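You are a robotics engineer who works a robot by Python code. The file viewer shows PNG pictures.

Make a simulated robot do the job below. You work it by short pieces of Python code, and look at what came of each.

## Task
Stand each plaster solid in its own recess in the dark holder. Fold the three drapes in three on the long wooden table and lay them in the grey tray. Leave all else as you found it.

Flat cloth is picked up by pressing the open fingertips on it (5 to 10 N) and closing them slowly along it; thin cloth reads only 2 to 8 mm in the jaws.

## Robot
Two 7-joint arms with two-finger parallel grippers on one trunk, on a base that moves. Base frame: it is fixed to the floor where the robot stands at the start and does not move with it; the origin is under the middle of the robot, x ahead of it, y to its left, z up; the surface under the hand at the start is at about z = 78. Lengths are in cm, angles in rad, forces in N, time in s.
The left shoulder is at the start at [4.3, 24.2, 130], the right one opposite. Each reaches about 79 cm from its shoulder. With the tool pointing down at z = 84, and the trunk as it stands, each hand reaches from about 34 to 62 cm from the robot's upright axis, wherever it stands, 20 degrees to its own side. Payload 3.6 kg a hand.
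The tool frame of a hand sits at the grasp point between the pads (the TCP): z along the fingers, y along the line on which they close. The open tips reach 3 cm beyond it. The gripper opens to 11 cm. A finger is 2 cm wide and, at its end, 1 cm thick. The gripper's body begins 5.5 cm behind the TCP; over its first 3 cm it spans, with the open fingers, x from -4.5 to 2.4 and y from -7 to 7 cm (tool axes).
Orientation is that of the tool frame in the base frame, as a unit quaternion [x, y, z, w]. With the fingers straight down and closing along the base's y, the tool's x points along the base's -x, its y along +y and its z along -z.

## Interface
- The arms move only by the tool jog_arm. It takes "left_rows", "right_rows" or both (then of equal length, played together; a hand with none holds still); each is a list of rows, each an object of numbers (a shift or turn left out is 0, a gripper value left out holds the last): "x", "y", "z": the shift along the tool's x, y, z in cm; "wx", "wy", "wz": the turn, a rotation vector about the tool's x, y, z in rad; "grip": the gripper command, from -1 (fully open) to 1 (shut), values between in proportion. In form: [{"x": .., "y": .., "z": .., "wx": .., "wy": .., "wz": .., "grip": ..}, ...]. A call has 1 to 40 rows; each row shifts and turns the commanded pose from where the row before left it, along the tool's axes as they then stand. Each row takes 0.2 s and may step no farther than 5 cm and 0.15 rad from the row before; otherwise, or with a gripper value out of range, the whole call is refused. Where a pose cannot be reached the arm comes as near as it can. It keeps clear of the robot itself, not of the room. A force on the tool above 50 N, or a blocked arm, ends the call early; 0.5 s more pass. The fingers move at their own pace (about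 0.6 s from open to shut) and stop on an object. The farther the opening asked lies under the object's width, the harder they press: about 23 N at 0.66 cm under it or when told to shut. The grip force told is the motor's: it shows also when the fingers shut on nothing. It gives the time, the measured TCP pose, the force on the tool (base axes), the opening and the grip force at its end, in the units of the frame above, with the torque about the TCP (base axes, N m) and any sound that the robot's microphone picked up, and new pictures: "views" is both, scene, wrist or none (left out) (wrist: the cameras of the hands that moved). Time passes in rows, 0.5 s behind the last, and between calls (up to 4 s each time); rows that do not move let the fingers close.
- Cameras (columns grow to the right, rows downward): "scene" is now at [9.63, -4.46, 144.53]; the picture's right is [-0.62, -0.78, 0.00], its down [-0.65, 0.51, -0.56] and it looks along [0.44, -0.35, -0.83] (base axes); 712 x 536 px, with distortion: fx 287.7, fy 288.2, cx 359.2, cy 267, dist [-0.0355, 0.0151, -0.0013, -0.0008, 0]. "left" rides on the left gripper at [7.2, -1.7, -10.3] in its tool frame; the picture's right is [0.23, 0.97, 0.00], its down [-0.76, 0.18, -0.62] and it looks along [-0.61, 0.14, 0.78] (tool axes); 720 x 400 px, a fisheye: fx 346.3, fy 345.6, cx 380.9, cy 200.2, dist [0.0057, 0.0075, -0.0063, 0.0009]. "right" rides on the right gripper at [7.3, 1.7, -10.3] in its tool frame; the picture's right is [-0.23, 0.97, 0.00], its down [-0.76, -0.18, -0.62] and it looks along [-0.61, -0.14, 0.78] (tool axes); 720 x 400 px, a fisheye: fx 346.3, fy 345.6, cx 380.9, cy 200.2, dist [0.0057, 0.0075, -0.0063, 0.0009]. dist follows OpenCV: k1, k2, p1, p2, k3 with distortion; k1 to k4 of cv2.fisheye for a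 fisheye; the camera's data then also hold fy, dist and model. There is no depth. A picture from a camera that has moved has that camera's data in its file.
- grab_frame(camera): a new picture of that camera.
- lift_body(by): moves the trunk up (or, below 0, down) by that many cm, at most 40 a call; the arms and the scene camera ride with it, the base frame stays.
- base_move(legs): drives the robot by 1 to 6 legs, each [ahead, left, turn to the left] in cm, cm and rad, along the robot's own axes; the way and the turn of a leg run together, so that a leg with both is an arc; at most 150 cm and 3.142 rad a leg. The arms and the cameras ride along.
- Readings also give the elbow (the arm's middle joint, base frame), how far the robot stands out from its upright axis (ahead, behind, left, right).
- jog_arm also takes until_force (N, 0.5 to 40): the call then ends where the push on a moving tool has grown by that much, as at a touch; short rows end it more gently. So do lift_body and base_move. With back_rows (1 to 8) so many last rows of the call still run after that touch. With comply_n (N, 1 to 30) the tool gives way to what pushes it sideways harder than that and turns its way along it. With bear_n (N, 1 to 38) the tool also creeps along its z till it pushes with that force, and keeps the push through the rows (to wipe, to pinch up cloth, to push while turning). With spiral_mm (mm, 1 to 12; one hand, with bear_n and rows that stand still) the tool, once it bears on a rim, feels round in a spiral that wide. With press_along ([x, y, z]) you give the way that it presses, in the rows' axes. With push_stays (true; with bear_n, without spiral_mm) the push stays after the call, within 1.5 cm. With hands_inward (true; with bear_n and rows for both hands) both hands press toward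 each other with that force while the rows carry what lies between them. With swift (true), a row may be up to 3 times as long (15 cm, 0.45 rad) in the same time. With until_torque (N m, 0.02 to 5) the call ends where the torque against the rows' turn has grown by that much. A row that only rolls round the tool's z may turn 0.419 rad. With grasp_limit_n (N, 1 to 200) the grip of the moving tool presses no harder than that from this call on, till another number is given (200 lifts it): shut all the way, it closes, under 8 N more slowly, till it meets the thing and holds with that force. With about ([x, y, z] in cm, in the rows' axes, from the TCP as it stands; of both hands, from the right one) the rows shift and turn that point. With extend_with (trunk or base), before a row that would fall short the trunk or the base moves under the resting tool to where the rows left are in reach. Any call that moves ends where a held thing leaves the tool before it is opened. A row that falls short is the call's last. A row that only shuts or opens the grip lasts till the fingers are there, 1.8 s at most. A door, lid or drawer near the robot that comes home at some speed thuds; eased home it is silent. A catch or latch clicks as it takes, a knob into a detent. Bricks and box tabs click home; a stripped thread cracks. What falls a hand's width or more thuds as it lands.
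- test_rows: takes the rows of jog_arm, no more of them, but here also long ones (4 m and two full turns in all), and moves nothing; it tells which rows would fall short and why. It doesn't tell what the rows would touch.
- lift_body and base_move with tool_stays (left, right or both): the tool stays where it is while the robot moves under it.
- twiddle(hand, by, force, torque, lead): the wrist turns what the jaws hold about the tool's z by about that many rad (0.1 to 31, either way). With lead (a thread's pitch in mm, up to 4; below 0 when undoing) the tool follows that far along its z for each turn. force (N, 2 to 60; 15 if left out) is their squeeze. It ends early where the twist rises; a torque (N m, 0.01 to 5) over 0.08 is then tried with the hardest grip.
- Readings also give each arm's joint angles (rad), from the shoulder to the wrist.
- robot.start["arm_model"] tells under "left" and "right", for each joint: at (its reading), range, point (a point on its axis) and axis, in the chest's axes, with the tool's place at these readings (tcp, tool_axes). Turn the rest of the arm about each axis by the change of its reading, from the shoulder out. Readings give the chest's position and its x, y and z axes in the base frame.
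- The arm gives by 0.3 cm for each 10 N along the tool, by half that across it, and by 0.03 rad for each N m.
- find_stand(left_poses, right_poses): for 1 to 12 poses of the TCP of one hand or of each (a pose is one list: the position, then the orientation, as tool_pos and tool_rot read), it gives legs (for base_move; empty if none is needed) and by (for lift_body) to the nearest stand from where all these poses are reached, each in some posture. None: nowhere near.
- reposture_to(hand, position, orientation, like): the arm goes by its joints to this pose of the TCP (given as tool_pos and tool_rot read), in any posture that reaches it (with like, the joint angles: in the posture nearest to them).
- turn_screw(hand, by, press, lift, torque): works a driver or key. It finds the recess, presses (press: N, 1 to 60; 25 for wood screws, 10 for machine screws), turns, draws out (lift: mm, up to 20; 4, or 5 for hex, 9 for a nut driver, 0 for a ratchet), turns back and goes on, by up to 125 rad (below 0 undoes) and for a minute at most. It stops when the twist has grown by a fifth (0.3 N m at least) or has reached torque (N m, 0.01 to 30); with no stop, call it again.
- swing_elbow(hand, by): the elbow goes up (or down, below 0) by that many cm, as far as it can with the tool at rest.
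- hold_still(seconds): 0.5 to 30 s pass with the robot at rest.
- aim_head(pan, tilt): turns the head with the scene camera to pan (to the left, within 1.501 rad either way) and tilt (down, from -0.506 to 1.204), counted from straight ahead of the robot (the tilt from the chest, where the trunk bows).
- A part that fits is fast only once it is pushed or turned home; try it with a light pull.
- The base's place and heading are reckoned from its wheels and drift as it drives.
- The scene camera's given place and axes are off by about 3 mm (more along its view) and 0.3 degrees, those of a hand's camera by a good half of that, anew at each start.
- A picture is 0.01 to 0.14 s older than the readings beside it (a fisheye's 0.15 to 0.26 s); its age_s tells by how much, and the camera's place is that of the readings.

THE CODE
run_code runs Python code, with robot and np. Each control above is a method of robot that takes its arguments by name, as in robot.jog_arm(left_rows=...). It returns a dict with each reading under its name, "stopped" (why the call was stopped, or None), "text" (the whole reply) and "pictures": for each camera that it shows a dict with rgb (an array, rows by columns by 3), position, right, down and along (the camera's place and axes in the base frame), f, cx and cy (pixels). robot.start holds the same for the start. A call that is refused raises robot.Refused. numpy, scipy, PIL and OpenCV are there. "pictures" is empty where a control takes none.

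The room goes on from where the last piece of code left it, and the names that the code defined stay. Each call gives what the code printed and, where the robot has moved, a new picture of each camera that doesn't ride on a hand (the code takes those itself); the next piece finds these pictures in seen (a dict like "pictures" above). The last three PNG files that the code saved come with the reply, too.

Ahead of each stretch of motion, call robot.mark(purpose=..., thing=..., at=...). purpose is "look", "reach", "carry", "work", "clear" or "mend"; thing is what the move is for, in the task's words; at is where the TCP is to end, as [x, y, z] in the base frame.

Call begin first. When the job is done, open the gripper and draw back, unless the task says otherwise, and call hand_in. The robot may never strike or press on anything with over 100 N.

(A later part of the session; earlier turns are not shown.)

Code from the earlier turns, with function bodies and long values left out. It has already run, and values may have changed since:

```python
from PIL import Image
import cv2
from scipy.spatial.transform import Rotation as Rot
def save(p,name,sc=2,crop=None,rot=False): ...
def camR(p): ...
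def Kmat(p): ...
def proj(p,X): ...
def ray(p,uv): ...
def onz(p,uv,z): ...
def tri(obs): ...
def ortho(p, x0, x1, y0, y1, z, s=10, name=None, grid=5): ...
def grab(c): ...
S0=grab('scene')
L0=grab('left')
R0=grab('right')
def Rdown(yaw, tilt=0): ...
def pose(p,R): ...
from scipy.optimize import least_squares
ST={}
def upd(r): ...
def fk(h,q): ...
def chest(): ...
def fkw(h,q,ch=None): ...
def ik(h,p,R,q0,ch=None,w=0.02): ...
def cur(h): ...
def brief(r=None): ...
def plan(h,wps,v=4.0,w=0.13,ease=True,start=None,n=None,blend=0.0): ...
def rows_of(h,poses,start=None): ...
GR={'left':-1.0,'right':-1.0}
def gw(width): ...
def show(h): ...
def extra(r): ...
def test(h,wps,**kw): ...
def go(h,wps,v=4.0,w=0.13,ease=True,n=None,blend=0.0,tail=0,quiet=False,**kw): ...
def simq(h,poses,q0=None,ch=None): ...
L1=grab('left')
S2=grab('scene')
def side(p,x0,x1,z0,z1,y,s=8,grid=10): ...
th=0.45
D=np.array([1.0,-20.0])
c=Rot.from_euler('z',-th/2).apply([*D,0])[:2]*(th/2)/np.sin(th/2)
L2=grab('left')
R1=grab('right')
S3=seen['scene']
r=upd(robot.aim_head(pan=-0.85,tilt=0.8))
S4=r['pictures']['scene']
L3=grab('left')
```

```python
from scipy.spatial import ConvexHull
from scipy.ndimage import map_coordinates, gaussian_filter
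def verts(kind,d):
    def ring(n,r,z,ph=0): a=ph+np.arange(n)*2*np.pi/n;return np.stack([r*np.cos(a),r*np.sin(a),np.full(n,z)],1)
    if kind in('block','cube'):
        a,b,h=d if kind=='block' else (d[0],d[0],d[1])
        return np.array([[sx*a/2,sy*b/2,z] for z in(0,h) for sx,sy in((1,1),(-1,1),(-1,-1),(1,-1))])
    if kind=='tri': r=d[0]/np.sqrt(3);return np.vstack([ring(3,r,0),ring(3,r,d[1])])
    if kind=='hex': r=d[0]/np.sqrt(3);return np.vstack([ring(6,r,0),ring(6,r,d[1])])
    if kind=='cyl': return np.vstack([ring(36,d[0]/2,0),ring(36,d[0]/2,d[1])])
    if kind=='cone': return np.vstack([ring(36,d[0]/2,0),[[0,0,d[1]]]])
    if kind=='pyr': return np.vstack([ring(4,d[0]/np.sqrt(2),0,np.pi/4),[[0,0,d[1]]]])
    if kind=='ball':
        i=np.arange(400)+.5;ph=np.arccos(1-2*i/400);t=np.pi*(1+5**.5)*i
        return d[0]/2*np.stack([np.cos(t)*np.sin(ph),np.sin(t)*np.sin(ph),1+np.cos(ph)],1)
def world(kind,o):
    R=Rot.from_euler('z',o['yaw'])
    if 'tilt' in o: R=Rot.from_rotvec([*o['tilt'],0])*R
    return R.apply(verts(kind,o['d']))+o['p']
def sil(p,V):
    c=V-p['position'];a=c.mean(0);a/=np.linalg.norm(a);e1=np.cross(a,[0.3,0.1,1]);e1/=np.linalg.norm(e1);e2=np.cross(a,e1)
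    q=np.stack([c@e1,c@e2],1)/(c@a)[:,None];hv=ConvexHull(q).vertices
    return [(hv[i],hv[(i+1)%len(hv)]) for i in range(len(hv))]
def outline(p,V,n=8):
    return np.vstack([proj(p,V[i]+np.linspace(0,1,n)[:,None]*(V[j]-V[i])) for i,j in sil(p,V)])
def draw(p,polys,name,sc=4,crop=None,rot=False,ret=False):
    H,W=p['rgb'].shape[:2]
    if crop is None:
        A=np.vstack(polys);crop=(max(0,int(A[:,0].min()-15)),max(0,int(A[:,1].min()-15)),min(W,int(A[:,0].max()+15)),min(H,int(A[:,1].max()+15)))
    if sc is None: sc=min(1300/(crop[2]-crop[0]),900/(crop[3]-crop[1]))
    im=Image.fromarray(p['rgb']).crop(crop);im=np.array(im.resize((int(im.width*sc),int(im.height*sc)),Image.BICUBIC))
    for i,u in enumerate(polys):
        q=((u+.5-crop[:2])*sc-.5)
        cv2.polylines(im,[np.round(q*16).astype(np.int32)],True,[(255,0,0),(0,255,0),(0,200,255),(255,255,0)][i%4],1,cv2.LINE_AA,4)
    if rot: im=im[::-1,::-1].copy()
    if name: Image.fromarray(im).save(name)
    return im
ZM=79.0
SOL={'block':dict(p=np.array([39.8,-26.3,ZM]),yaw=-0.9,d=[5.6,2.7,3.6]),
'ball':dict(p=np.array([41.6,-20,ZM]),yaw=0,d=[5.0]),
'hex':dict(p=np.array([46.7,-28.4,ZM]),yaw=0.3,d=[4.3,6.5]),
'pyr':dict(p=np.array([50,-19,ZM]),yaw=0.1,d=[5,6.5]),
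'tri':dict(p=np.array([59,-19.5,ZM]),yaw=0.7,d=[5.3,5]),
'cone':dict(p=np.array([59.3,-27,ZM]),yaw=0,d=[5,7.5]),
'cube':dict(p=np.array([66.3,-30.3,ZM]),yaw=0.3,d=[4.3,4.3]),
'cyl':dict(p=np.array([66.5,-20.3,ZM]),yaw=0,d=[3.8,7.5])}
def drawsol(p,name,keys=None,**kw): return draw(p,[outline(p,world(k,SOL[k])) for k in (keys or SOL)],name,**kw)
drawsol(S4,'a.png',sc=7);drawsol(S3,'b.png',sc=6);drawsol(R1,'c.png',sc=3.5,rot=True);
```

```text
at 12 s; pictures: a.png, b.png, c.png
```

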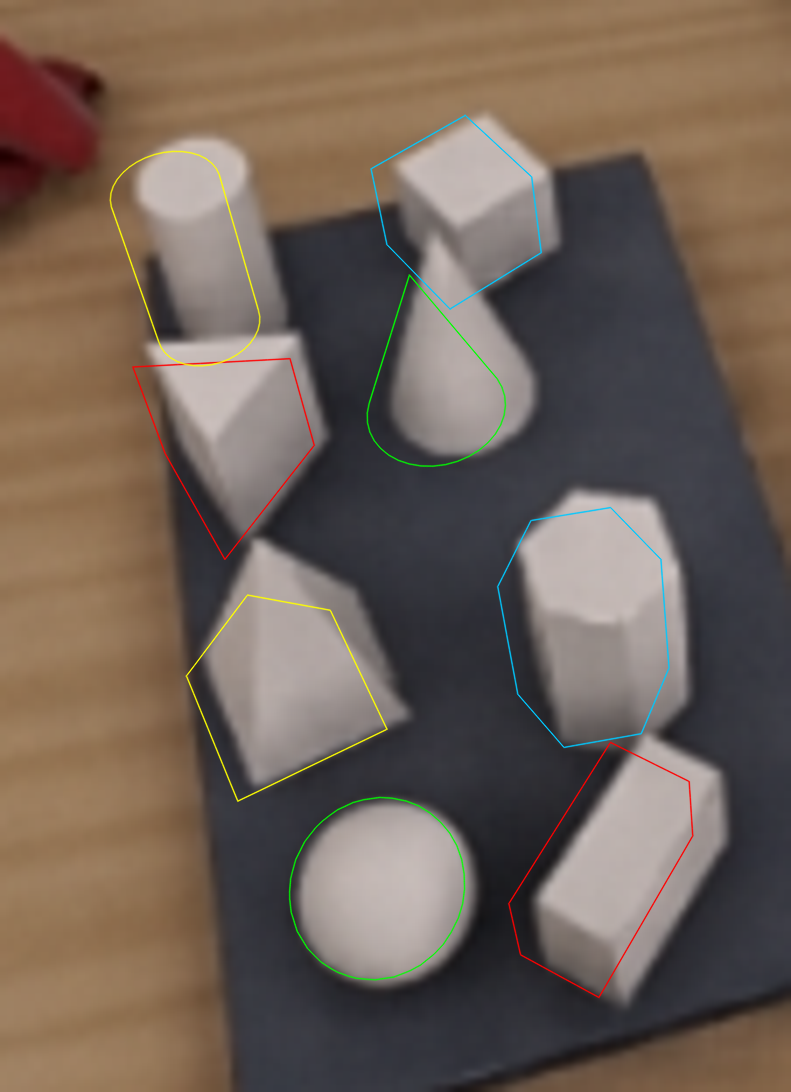

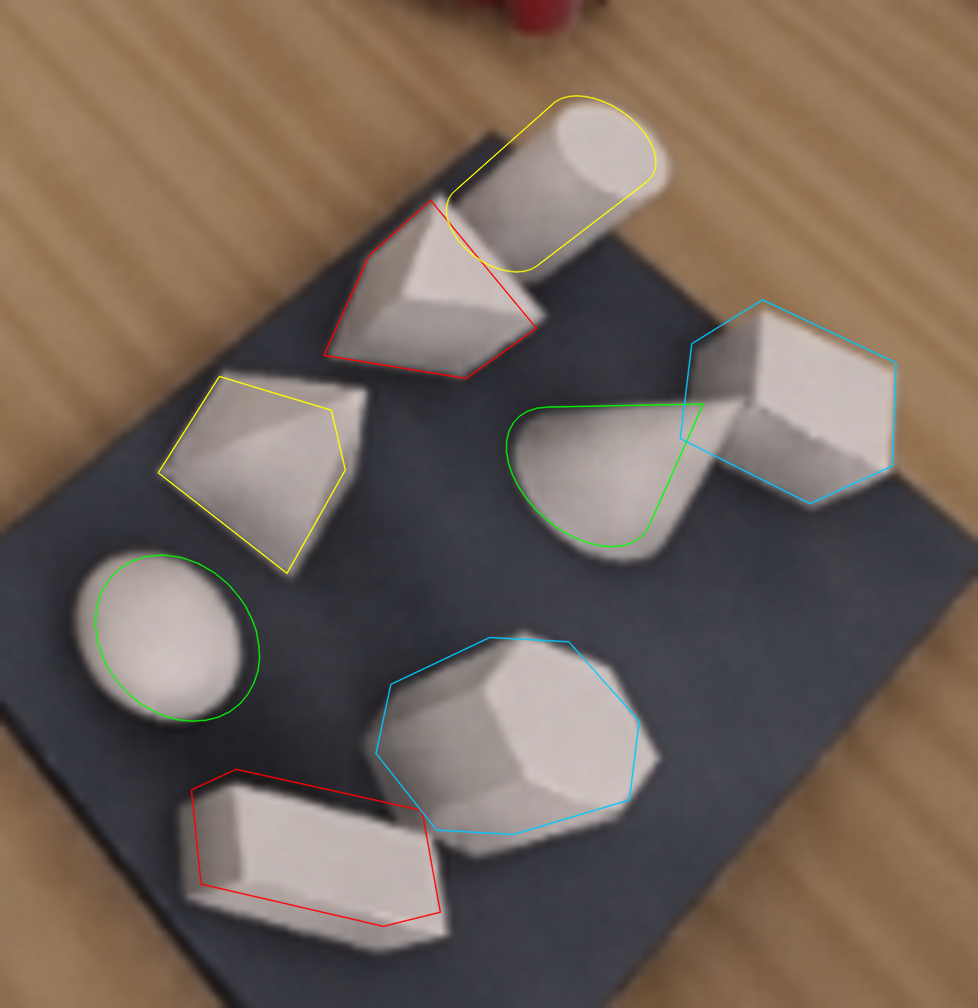

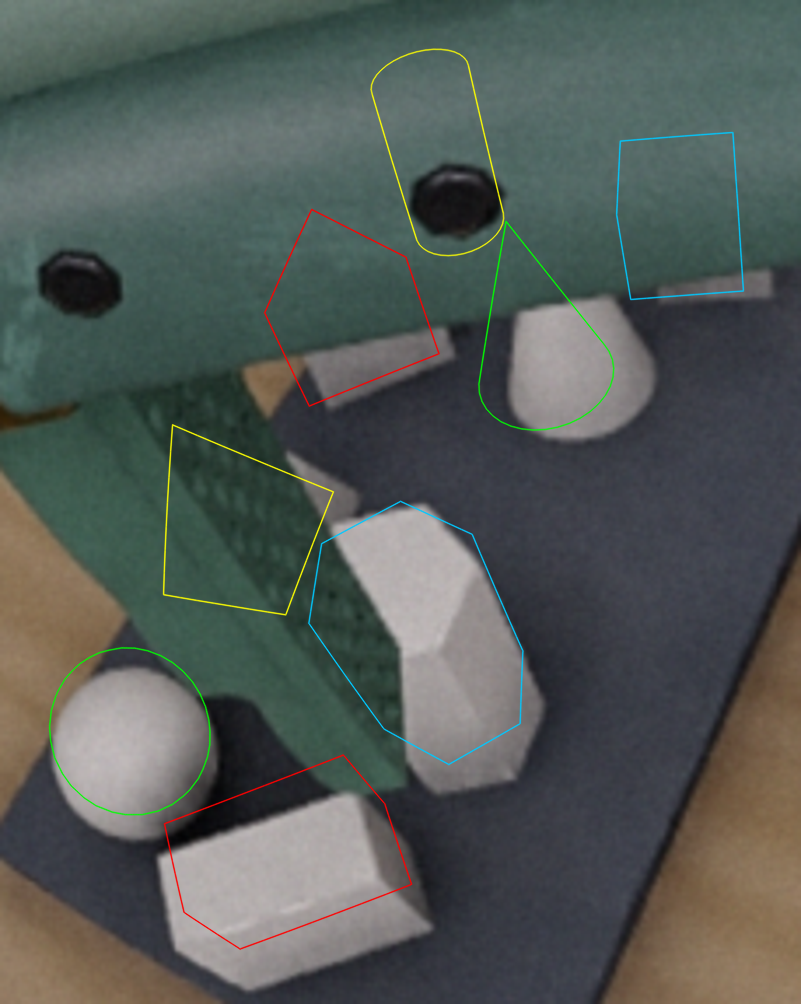

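```python
def gmask(p):
    a=cv2.GaussianBlur(p['rgb'].astype(np.float32),(0,0),1.0)
    m=((a[...,1]-a[...,0])>0.08*a[...,1]+2)&(a[...,1]>a[...,2]-1)
    m=cv2.morphologyEx(m.astype(np.uint8),cv2.MORPH_OPEN,np.ones((3,3)))
    m=cv2.morphologyEx(m,cv2.MORPH_CLOSE,np.ones((7,7)))
    return cv2.dilate(m,np.ones((5,5)))>0
def chan(p):
    if '_b' not in p:
        a=p['rgb'].astype(np.float32)/255
        b=np.minimum(a[...,2],a[...,0])**1.6*255
        p['_b']=gaussian_filter(b,0.6);p['_m']=gmask(p)
    return p['_b'],p['_m']
def samples(p,V,step=2.0):
    out=[];cen=proj(p,V.mean(0))[0]
    for i,j in sil(p,V):
        u=proj(p,V[[i,j]]);L=np.linalg.norm(u[1]-u[0])
        n=max(1,int(L/step));ts=(np.arange(n)+.5)/n
        if L>8: ts=ts[(ts*L>1.5)&((1-ts)*L>1.5)]
        for t in ts: out.append((i,j,t))
    a=np.array(out);I=a[:,0].astype(int);J=a[:,1].astype(int);T=a[:,2]
    X=V[I]+T[:,None]*(V[J]-V[I]);u=proj(p,X);d=proj(p,X+0.01*(V[J]-V[I]))-u;d/=np.linalg.norm(d,axis=1)[:,None]
    nr=np.stack([d[:,1],-d[:,0]],1);nr*=np.sign(((u-cen)*nr).sum(1))[:,None]
    return I,J,T,u,nr
def search(img,u,nr,rng,pol=-1,thr=5):
    s=np.arange(-rng-1,rng+1.01,.25);P=u[:,None]+s[None,:,None]*nr[:,None]
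    tg=np.stack([-nr[:,1],nr[:,0]],1)
    v=sum(map_coordinates(img,[(P+k*tg[:,None])[...,1],(P+k*tg[:,None])[...,0]],order=1,mode='nearest') for k in(-1,0,1))/3
    g=(v[:,4:]-v[:,:-4]);g=np.abs(g) if pol==0 else g*pol;s=s[2:-2]
    k=np.argmax(g*np.exp(-.3*(s/rng)**2),1);off=np.zeros(len(u));gm=g[np.arange(len(u)),k]
    for i in range(len(u)):
        a,b=max(0,k[i]-6),min(len(s),k[i]+7);w=np.maximum(g[i,a:b]-.6*gm[i],0)+1e-9;off[i]=(w*s[a:b]).sum()/w.sum()
    ok=(gm>thr)&(k>1)&(k<len(s)-2)
    return u+off[:,None]*nr,ok,gm
def meas(p,k,o,others,rng):
    img,m=chan(p);V=world(k,o);I,J,T,u,nr=samples(p,V)
    e,ok,gm=search(img,u,nr,rng);H,W=img.shape
    for q in(u,e,e+2*nr):
        ok&=(q[:,0]>2)&(q[:,0]<W-3)&(q[:,1]>2)&(q[:,1]<H-3)
        ok&=~m[np.clip(q[:,1].round().astype(int),0,H-1),np.clip(q[:,0].round().astype(int),0,W-1)]
    for k2,o2 in others.items():
        if k2==k: continue
        c=outline(p,world(k2,o2),3).astype(np.float32)
        ok&=np.array([cv2.pointPolygonTest(c,(float(x),float(y)),True)<-2 for x,y in u])
    return I[ok],J[ok],T[ok],e[ok],nr[ok]
def shifted(p,t):
    q=dict(p);R=Rot.from_rotvec(t[3:6]) if len(t)>3 else Rot.identity();c=np.array([48,-35,80.])
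    q['position']=R.apply(p['position']-c)+c+t[:3]
    for k in('right','down','along'): q[k]=R.apply(p[k])
    return q
views=[R1,S4,S3,S2,S0,L0,R0]
for p in views: chan(p)
off=np.zeros((len(views),6))
for k in SOL: SOL[k]['p']=SOL[k]['p']+[-0.4,-0.7,0]
SOL['pyr']['d'][1]=7.5;SOL['cone']['d'][1]=8.2;SOL['hex']['d'][0]=4.6;SOL['hex']['yaw']=0.1
for i in(3,4,5,6): off[i,:2]=[-0.4,-0.5]
keys=list(SOL)
def pack(): return np.r_[np.concatenate([np.r_[SOL[k]['p'][:2],SOL[k]['yaw'],SOL[k]['d']] for k in keys]),ZM,off[1:].ravel()]
def unpack(x):
    S={};i=0
    n=sum(3+len(SOL[k]['d']) for k in keys);z=x[n]
    for k in keys:
        m=len(SOL[k]['d']);S[k]=dict(p=np.r_[x[i:i+2],z],yaw=x[i+2],d=list(x[i+3:i+3+m]));i+=3+m
    return S,z,np.vstack([np.zeros(6),x[n+1:].reshape(-1,6)])
for rng in(5,4,3,2,2,1.5):
    M={(i,k):meas(shifted(p,off[i]),k,SOL[k],SOL,rng*(1.5 if p['model']=='fisheye' else 1)) for i,p in enumerate(views) for k in keys}
    x0=pack()
    def f(x):
        S,z,of=unpack(x);Vs={k:world(k,S[k]) for k in keys};r=[]
        for i,p in enumerate(views):
            q=shifted(p,of[i]);X=[];E=[];N=[]
            for k in keys:
                I,J,T,e,nr=M[i,k];V=Vs[k];X.append(V[I]+T[:,None]*(V[J]-V[I]));E.append(e);N.append(nr)
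            r.append(((proj(q,np.vstack(X))-np.vstack(E))*np.vstack(N)).sum(1))
        r.append((of[:,:3]*1.0).ravel());r.append((of[:,3:]*100).ravel());r.append([(z-79)*3]);r.append(0.1*(x-x0))
        r.append([30*(S[k]['yaw']) for k in('ball','cone','cyl')])
        return np.concatenate(r)
    s=least_squares(f,x0,loss='soft_l1',f_scale=.4,max_nfev=12);SOL,ZM,off=unpack(s.x);print(np.sqrt(np.mean(s.fun**2)))
for k in keys: print(k,SOL[k]['p'],round(SOL[k]['yaw'],3),np.array(SOL[k]['d']))
print(off)
drawsol(shifted(S4,off[1]),'a.png',sc=7);drawsol(shifted(L0,off[5]),'b.png',sc=4,rot=True);drawsol(R1,'c.png',sc=3.5,rot=True);
```

```text
1.4158214585424496
0.5538161757501717
0.31022335633688003
0.24248135125125755
0.24228051138892828
0.22736964850476113
block [ 38.704 -27.365  79.168] -0.933 [5.875 2.593 4.537]
ball [ 40.92  -20.539  79.168] -0.001 [4.95]
hex [ 45.679 -29.268  79.168] -0.058 [4.241 8.037]
pyr [ 49.89  -20.071  79.168] 0.09 [5.274 8.784]
tri [ 58.813 -20.42   79.168] 0.715 [5.109 5.924]
cone [ 59.192 -28.445  79.168] 0.001 [5.279 9.342]
cube [ 66.131 -31.481  79.168] 0.289 [4.244 4.066]
cyl [ 65.998 -21.585  79.168] 0.001 [3.782 8.   ]
[[ 0.     0.     0.     0.     0.     0.   ]
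 [-0.58  -0.305  0.477  0.    -0.002  0.002]
 [-0.387 -0.907  0.533 -0.001 -0.003  0.002]
 [-0.827 -1.033  0.55   0.002 -0.001 -0.01 ]
 [-0.794 -0.537  0.605  0.002 -0.004 -0.01 ]
 [-0.357  0.085 -0.255  0.021  0.006 -0.009]
 [-0.035 -0.359 -0.296  0.002  0.006 -0.01 ]]
at 12 s; pictures: a.png, b.png, c.png
```

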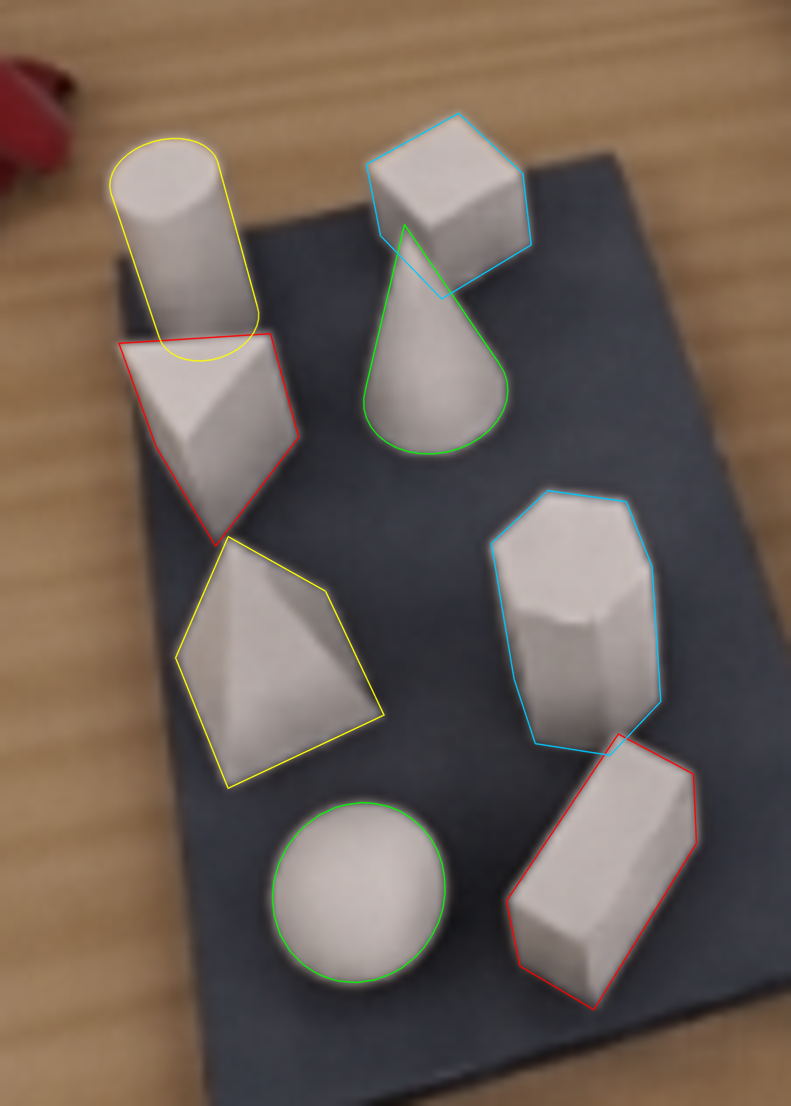

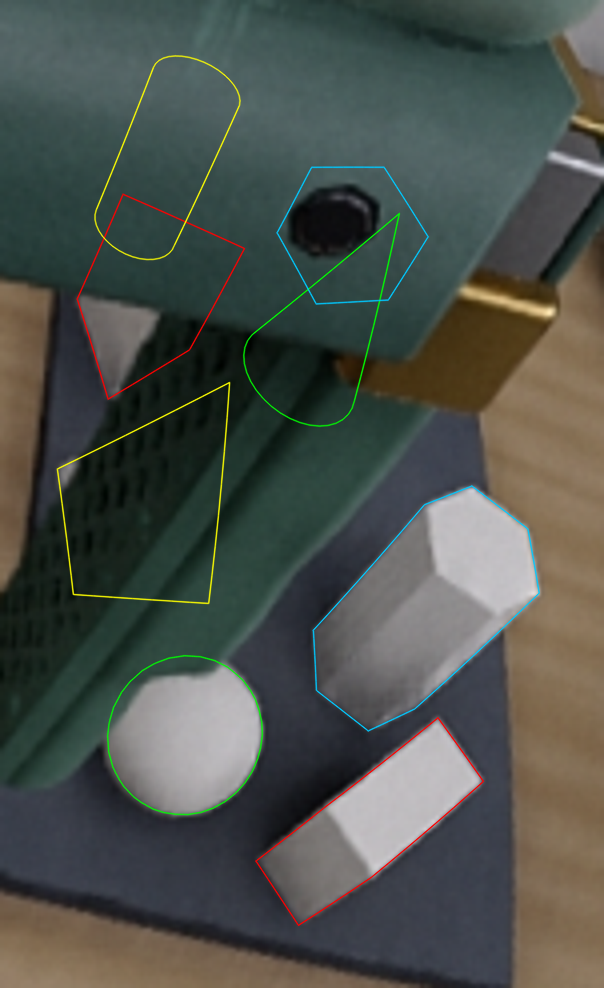

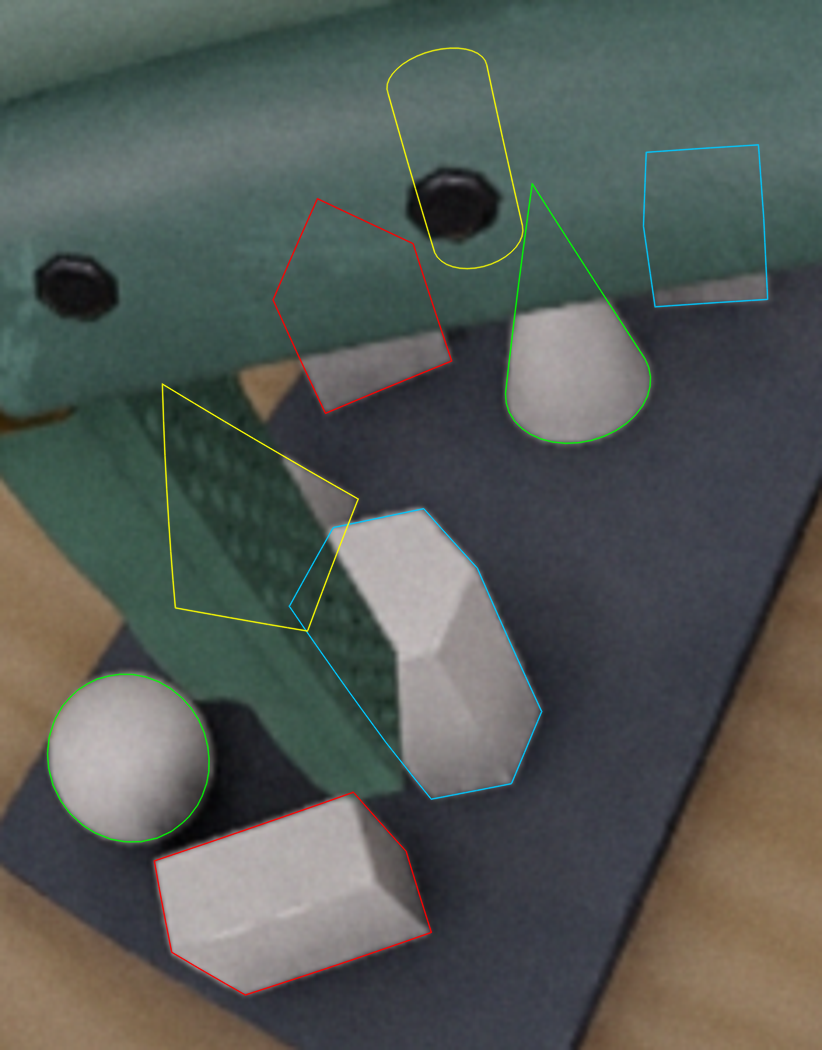

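```python
VS=[shifted(p,off[i]) for i,p in enumerate(views)]
def bright(p,g=1.6):
    q=dict(p);q['rgb']=np.clip(p['rgb'].astype(float)*g,0,255).astype(np.uint8);return q
ims=[ortho(bright(VS[i]),25,58,-86,-41,80,s=16) for i in(0,6,5,1)]
Image.fromarray(np.vstack([np.hstack(ims[:2]),np.hstack(ims[2:])])).save('a.png')
```

```text
at 12 s; pictures: a.png
```

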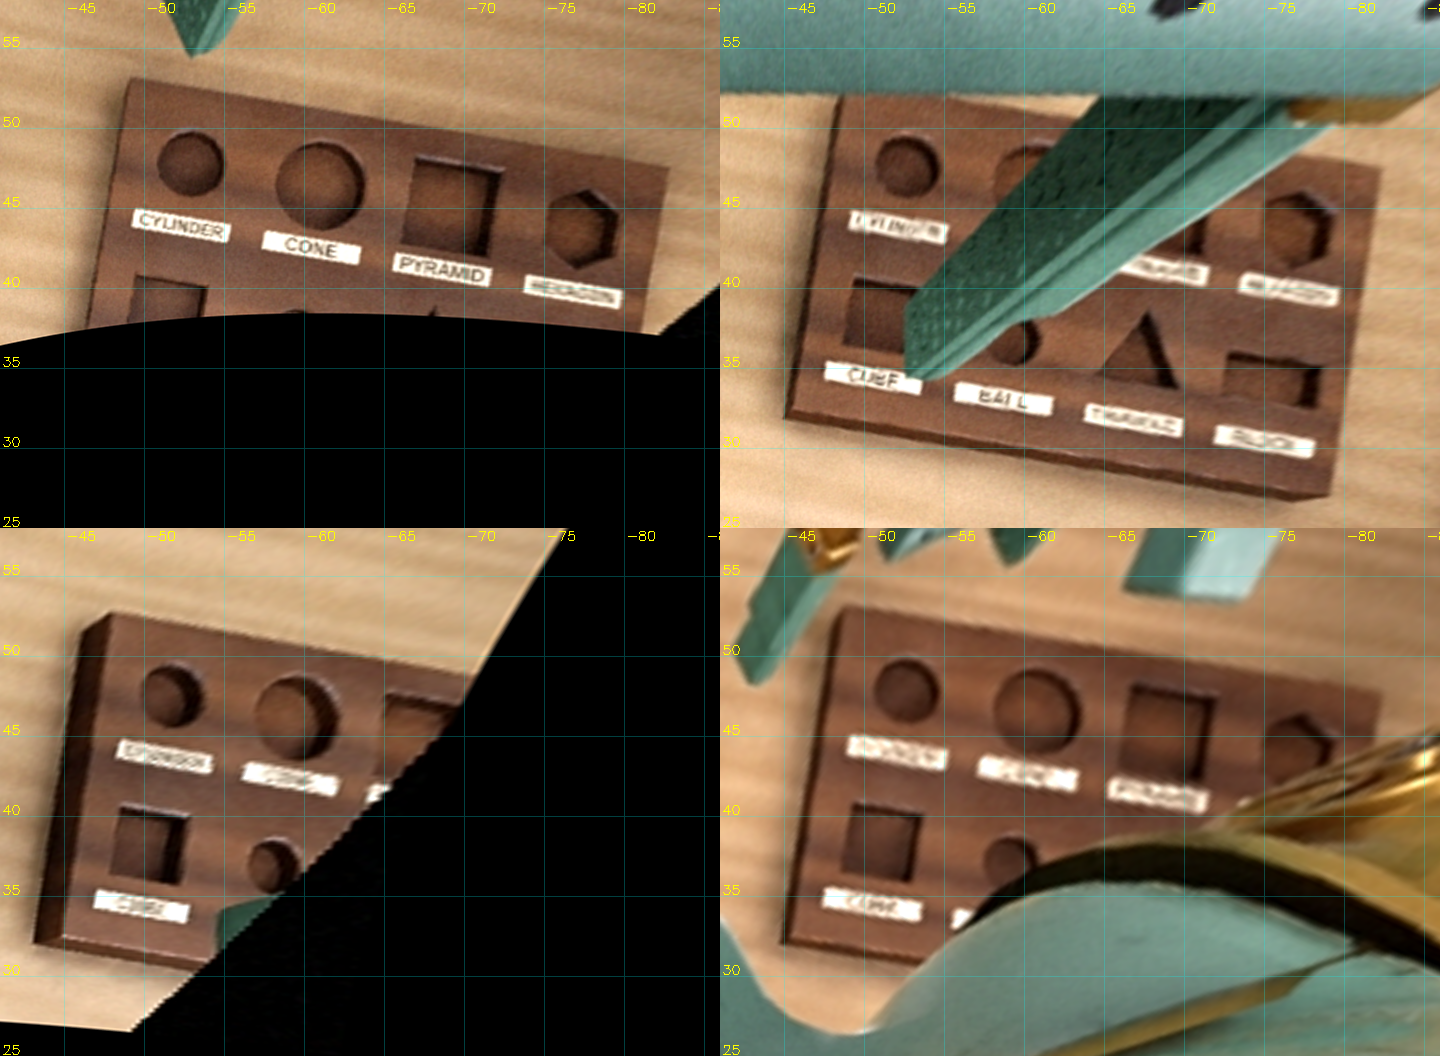

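```python
def fitsol(ps,k,o,others=None,free=('x','y','yaw'),rngs=(6,4,2.5,2),wz=0.0):
    if isinstance(ps,dict): ps=[ps]
    o=dict(o);o['p']=np.array(o['p'],float);o['d']=list(o['d']);o.setdefault('tilt',[0,0])
    if k in('ball','cone','cyl'): free=[f for f in free if f!='yaw']
    names=['x','y','z','yaw','tx','ty']+['d%d'%i for i in range(len(o['d']))]
    idx=[names.index(f) for f in free];full=np.r_[o['p'],o['yaw'],o['tilt'],o['d']];f0=full.copy()
    def mk(x):
        a=full.copy();a[idx]=x;return dict(p=a[:3],yaw=a[3],tilt=list(a[4:6]),d=list(a[6:]))
    x=full[idx]
    for rng in rngs:
        Ms=[meas(p,k,mk(x),others or {},rng) for p in ps]
        def f(x):
            V=world(k,mk(x));r=[]
            for p,(I,J,T,e,nr) in zip(ps,Ms):
                if len(I): r.append(((proj(p,V[I]+T[:,None]*(V[J]-V[I]))-e)*nr).sum(1))
            return np.r_[np.concatenate(r),0.3*(x-f0[idx])]
        s=least_squares(f,x,loss='soft_l1',f_scale=.4);x=s.x
    sd=np.sqrt(np.diag(np.linalg.inv(s.jac.T@s.jac)))*.5
    o=mk(x);print(k,'p',o['p'],'yaw %.3f'%o['yaw'],'tilt',np.array(o['tilt']),'d',np.array(o['d']),'n',len(s.fun),'mad %.2f'%np.median(np.abs(s.fun)),'sd',sd)
    return o
o=SOL['hex'];T=np.r_[o['p'][:2],93.0]
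wp=[([44.5,-34,98],Rdown(0.15),gw(8.5)),(T,Rdown(o['yaw']),gw(6.4))]
test('right',wp,blend=1)
robot.mark(purpose='reach',thing='plaster hexagonal prism',at=[45.7,-29.3,85.7])
r=go('right',wp,blend=1)
def shot(c='right',n=1):
    ps=[grab(c) for i in range(n)];p=dict(ps[-1])
    if n>1: p['rgb']=np.mean([q['rgb'].astype(np.float32) for q in ps],0).round().astype(np.uint8)
    return p
a=grab('right');b=grab('right');print(np.abs(a['rgb'].astype(int)-b['rgb']).mean(),a['position'],b['position'])
R2=shot('right',4)
drawsol(R2,'a.png',sc=2,crop=(0,0,720,400),rot=True);
```

```text
6 rows: every row is in reach
t 13.6 stop None right pos [45.73, -29.23, 92.97] rot [0.029, 1.0, -0.003, -0.002] F [-0.2, -0.2, 0.2] T [0.02, -0.03, 0.0] w 6.4 gf 0.1 q [0.635, 0.951, -0.695, 2.201, 1.929, -2.293, 2.26] elb [37.5, -56.29, 106.41] chest [4.74, -18.04, 122.55]
  >> right joints allow a turn about the tool's z of: [0.698, -5.411]
4.1979340277777775 [ 38.57 -27.12 103.39] [ 38.57 -27.12 103.39]
at 14 s; pictures: scene, a.png
```

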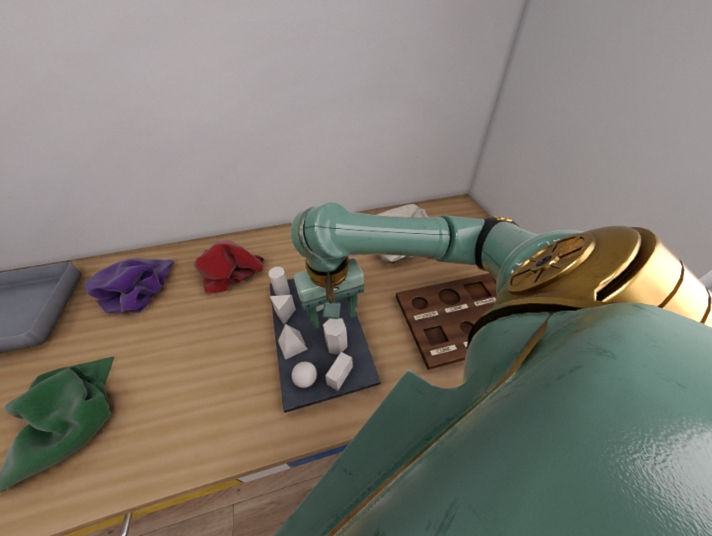

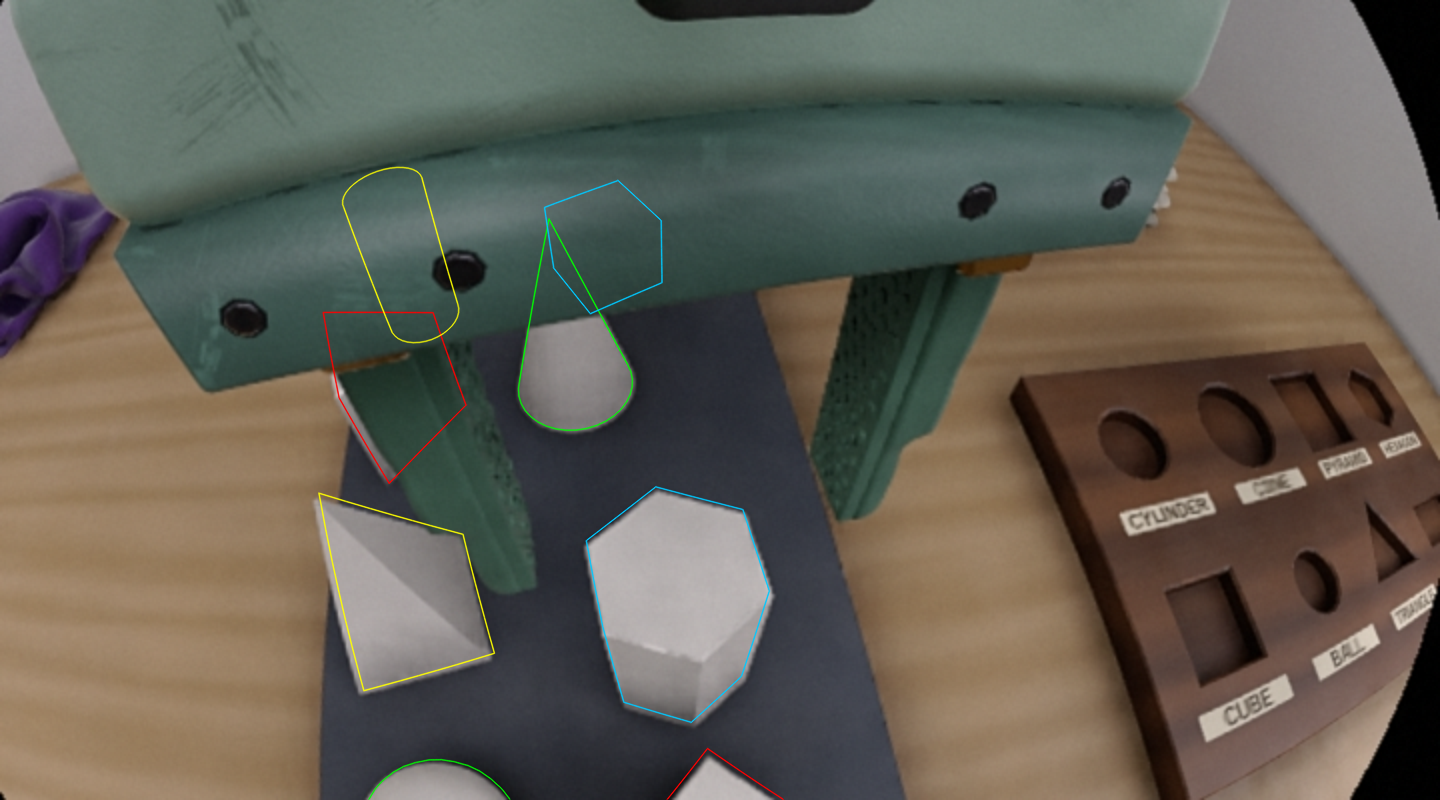

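```python
o=fitsol([R2,R1],'hex',SOL['hex'],SOL,free=('x','y','z','yaw','d0','d1'))
o2=fitsol([R2],'hex',o,SOL,free=('x','y','yaw'))
SOL['hex']=o2
T=np.r_[o2['p'][:2],85.7]
robot.mark(purpose='reach',thing='plaster hexagonal prism',at=list(T))
ps=plan('right',[(T,Rdown(o2['yaw']))],v=3)
ps+=[(T,Rdown(o2['yaw']),gw(3.2))]
def run(h,ps,quiet=False,**kw):
    r=upd(robot.jog_arm(**{h+'_rows':rows_of(h,ps)},**kw));GR[h]=ps[-1][2]
    if not quiet: show(h)
    extra(r);return r
r=run('right',ps)
R3=shot('right',4)
oh=fitsol([R3],'hex',o2,{},free=('x','y','yaw'))
draw(R3,[outline(R3,world('hex',oh))],'a.png',sc=2,crop=(0,0,720,400),rot=True);
```

```text
hex p [ 45.537 -29.267  79.328] yaw -0.045 tilt [0. 0.] d [4.365 7.776] n 211 mad 0.20 sd [0.009 0.004 0.045 0.004 0.008 0.049]
hex p [ 45.526 -29.266  79.328] yaw -0.046 tilt [0. 0.] d [4.365 7.776] n 150 mad 0.15 sd [0.005 0.004 0.004]
t 15.2 stop None right pos [45.55, -29.31, 85.71] rot [0.024, 1.0, 0.002, 0.002] F [-0.9, -0.4, 1.3] T [-0.09, 0.02, -0.02] w 4.16 gf 22.4 q [0.394, 0.834, -0.599, 2.093, 1.606, -2.161, 2.021] elb [33.49, -55.59, 101.7] chest [4.74, -18.03, 122.55]
  >> right joints allow a turn about the tool's z of: [0.873, -5.061]
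hex p [ 45.533 -29.406  79.328] yaw -0.029 tilt [0. 0.] d [4.365 7.776] n 85 mad 0.14 sd [0.005 0.005 0.005]
at 15 s; pictures: scene, a.png
```

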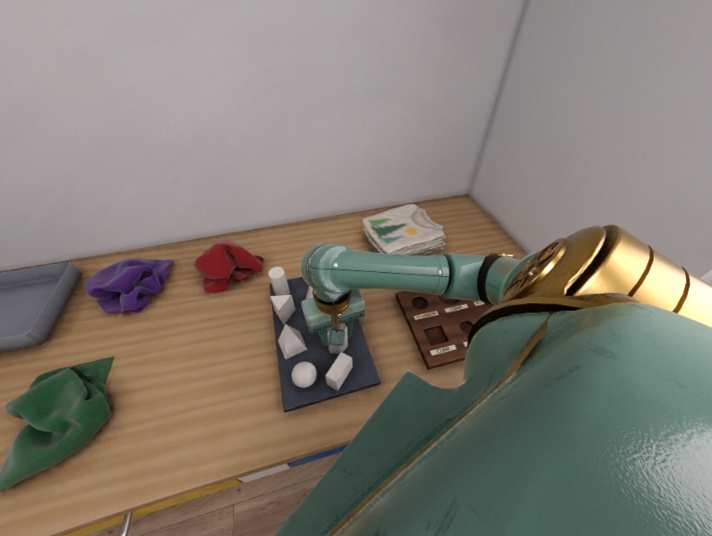

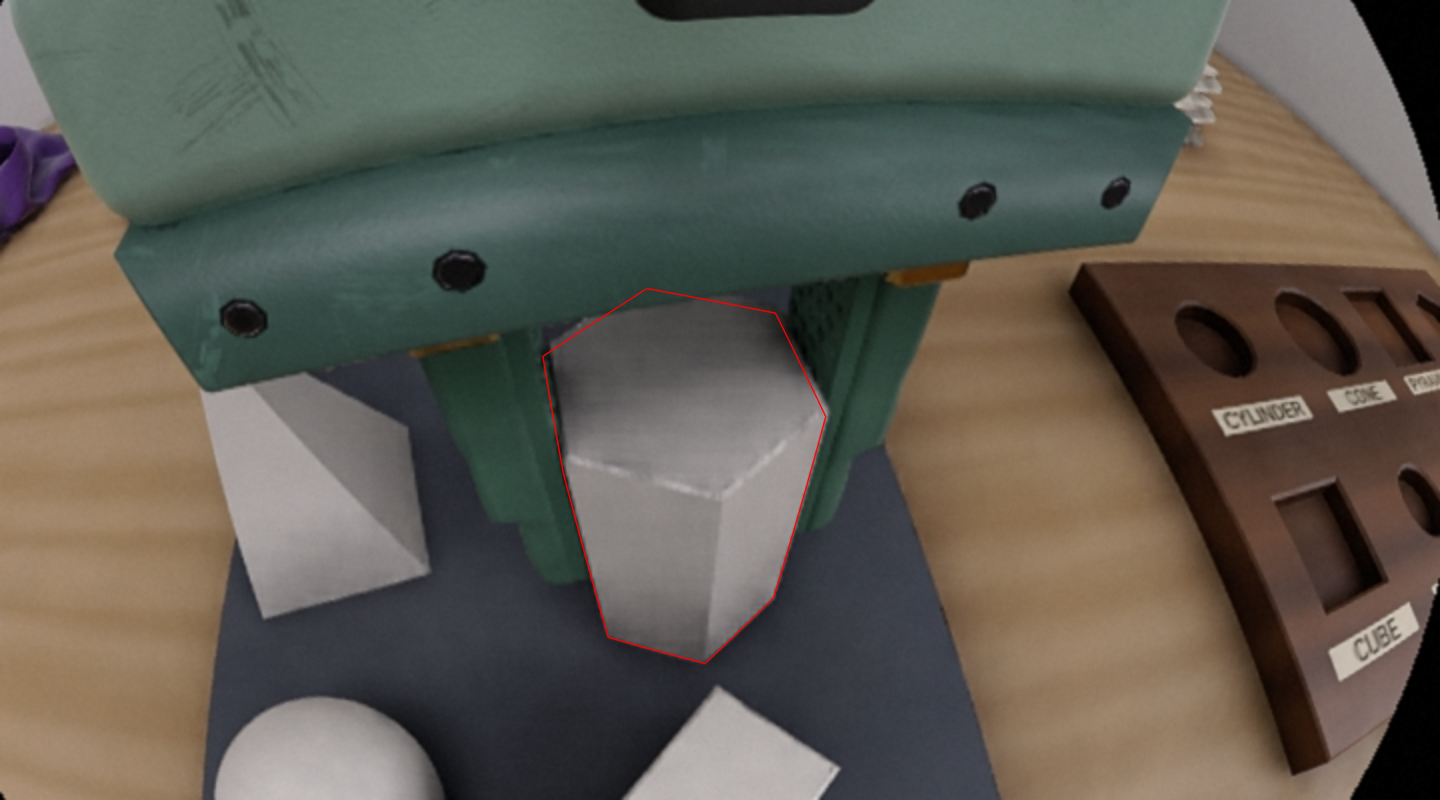

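```python
GRID={'cyl':(1,1.5),'cone':(1,.5),'pyr':(1,-.5),'hex':(1,-1.5),'cube':(-1,1.5),'ball':(-1,.5),'tri':(-1,-.5),'block':(-1,-1.5)}
HP=np.array([40.95,-64.25,80.0,-0.163])
HS=dict(pitch=8.22,row=4.85,lo=-4.0,lw=6.1,lh=1.5,u0=-11.5,u1=9.6,bw=17.05)
RD={'cyl':[4.1],'cone':[5.6],'pyr':[5.6],'hex':[4.65],'cube':[4.6],'ball':[3.3],'tri':[5.6],'block':[6.2,2.9]}
def ring2(n,r,ph=0): a=ph+np.arange(n)*2*np.pi/n;return np.stack([r*np.cos(a),r*np.sin(a)],1)
def rect(a,b): return np.array([[a,b],[-a,b],[-a,-b],[a,-b]])/2
def rcen(k,HS): return np.array([GRID[k][0]*HS['row'],GRID[k][1]*HS['pitch']])
def rshape(k,d):
    if k in('cyl','cone','ball'): return ring2(32,d[0]/2)
    if k in('pyr','cube'): return rect(d[0],d[0])
    if k=='hex': return ring2(6,d[0]/3**.5)
    if k=='tri': return ring2(3,d[0]/3**.5)
    return rect(d[1],d[0])
def h2w(uv,HP):
    uv=np.atleast_2d(uv);c,s=np.cos(HP[3]),np.sin(HP[3])
    return np.stack([HP[0]+c*uv[:,0]-s*uv[:,1],HP[1]+s*uv[:,0]+c*uv[:,1],np.full(len(uv),HP[2])],1)
def hpolys(HP,HS):
    P=[h2w(rect(HS['lh'],HS['lw'])+rcen(k,HS)+[HS['lo'],0],HP) for k in GRID]
    P.append(h2w(np.array([[HS['u1'],HS['bw']],[HS['u0'],HS['bw']],[HS['u0'],-HS['bw']],[HS['u1'],-HS['bw']]]),HP))
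    return P
ROFF={k:np.zeros(2) for k in GRID}
def rpoly(k,HP): return h2w(rshape(k,RD[k])+rcen(k,HS)+ROFF[k],HP)
def dense(P,n=10): return np.vstack([P[i]+np.linspace(0,1,n,endpoint=False)[:,None]*(P[(i+1)%len(P)]-P[i]) for i in range(len(P))])
def lum(p):
    if '_l' not in p: p['_l']=gaussian_filter(p['rgb'].astype(np.float32)[...,:2].mean(2),0.6);chan(p)
    return p['_l'],p['_m']
def hmeas(p,HP,HS,rng,occ=()):
    img,m=lum(p);H,W=img.shape;V=np.vstack(hpolys(HP,HS));out=[]
    for q in range(9):
        cen=V[4*q:4*q+4].mean(0)
        for a in range(4):
            i,j=4*q+a,4*q+(a+1)%4;mid=(V[i]+V[j])/2;nw=mid-cen;nw/=np.linalg.norm(nw)
            if q==8 and nw@(p['position']-mid)>-0.5: continue
            L=np.linalg.norm(np.diff(proj(p,V[[i,j]]),axis=0));n=int(np.clip(L/3,2,40));T=np.linspace(.15,.85,n) if q<8 else np.linspace(.03,.97,n)
            X=V[i]+T[:,None]*(V[j]-V[i]);u=proj(p,X);d=proj(p,X+.01*(V[j]-V[i]))-u;d/=np.linalg.norm(d,axis=1)[:,None]
            nr=np.stack([d[:,1],-d[:,0]],1);nr*=np.sign(((proj(p,X+.1*nw)-u)*nr).sum(1))[:,None]
            e,ok,gm=search(img,u,nr,rng,pol=-1 if q<8 else 1,thr=14 if q<8 else 7)
            for w in(u,e):
                ok&=(w[:,0]>3)&(w[:,0]<W-4)&(w[:,1]>3)&(w[:,1]<H-4)
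                ok&=~m[np.clip(w[:,1].round().astype(int),0,H-1),np.clip(w[:,0].round().astype(int),0,W-1)]
            if p['model']=='fisheye': ok&=np.hypot(u[:,0]-p['cx'],u[:,1]-p['cy'])<365
            for c in occ: ok&=np.array([cv2.pointPolygonTest(c.astype(np.float32),(float(x),float(y)),True)<-4 for x,y in u])
            for t,ee,nn in zip(T[ok],e[ok],nr[ok]): out.append((i,j,t,*ee,*nn))
    return np.array(out).reshape(-1,7)
def hres(p,M,V):
    I=M[:,0].astype(int);J=M[:,1].astype(int)
    return ((proj(p,V[I]+M[:,2:3]*(V[J]-V[I]))-M[:,3:5])*M[:,5:7]).sum(1)
def fit_holder_shape(ps,occs,rngs=(6,4,3,2,2)):
    global HP,HS
    ks=list(HS);x=np.r_[HP,[HS[k] for k in ks],np.zeros(6*len(ps))]
    def un(x): return x[:4],dict(zip(ks,x[4:12])),x[12:].reshape(-1,6)
    def sh(p,t):
        q=dict(p);R=Rot.from_rotvec(t[3:]);q['position']=p['position']+t[:3]
        for k in('right','down','along'): q[k]=R.apply(p[k])
        return q
    for p in ps: lum(p)
    for rng in rngs:
        a,b,of=un(x);Ms=[hmeas(sh(p,t),a,b,rng,oc) for p,t,oc in zip(ps,of,occs)];x0=x.copy()
        def f(x):
            a,b,of=un(x);V=np.vstack(hpolys(a,b))
            return np.concatenate([hres(sh(p,t),M,V) for p,t,M in zip(ps,of,Ms)]+[(of[:,:3]*8).ravel(),(of[:,3:]*300).ravel(),[(b['lo']+4)*30],0.2*(x-x0)])
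        s=least_squares(f,x,loss='soft_l1',f_scale=.5);x=s.x
    HP,HS,of=un(x);print(HP,{k:round(v,3) for k,v in HS.items()},[len(M) for M in Ms],np.median(np.abs(s.fun)));print(of)
    return [sh(p,t) for p,t in zip(ps,of)]
def hortho(p,HP,u0=-13,u1=11,v0=-18.5,v1=18.5,s=30,g=1.7,extra_polys=()):
    us=u1-(np.arange(int((u1-u0)*s))+.5)/s;vs=v1-(np.arange(int((v1-v0)*s))+.5)/s
    U,Vv=np.meshgrid(us,vs,indexing='ij');uv=proj(p,h2w(np.stack([U.ravel(),Vv.ravel()],1),HP)).astype(np.float32)
    im=cv2.remap(bright(p,g)['rgb'],uv[:,0].reshape(U.shape),uv[:,1].reshape(U.shape),cv2.INTER_CUBIC).copy()
    def dr(P,col):
        c,s_=np.cos(HP[3]),np.sin(HP[3]);d=P[:,:2]-HP[:2];u=c*d[:,0]+s_*d[:,1];v=-s_*d[:,0]+c*d[:,1]
        cv2.polylines(im,[np.round(np.stack([(v1-v)*s-.5,(u1-u)*s-.5],1)*16).astype(np.int32)],True,col,1,cv2.LINE_AA,4)
    for P in hpolys(HP,HS): dr(P,(0,200,255))
    for k in GRID: dr(rpoly(k,HP),(0,255,0))
    for P in extra_polys: dr(P,(255,0,0))
    return im
hv=fit_holder_shape([R1,R2,R3,VS[6]],[(),(),(),()])
for i,n in zip((0,1,3),'abc'): Image.fromarray(hortho(hv[i],HP)).save(n+'.png')
```

```text
[ 40.908 -63.991  80.173  -0.167] {'pitch': np.float64(8.194), 'row': np.float64(4.79), 'lo': np.float64(-4.0), 'lw': np.float64(6.068), 'lh': np.float64(1.188), 'u0': np.float64(-11.507), 'u1': np.float64(9.352), 'bw': np.float64(16.835)} [189, 213, 112, 251] 0.09951562901978755
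[[ 0.006  0.101 -0.045  0.003  0.004  0.001]
 [ 0.026 -0.058 -0.001  0.001  0.001  0.001]
 [ 0.033 -0.097 -0.003  0.003 -0.001  0.001]
 [-0.197  0.057  0.053  0.003 -0.005 -0.003]]
at 15 s; pictures: a.png, b.png, c.png
```

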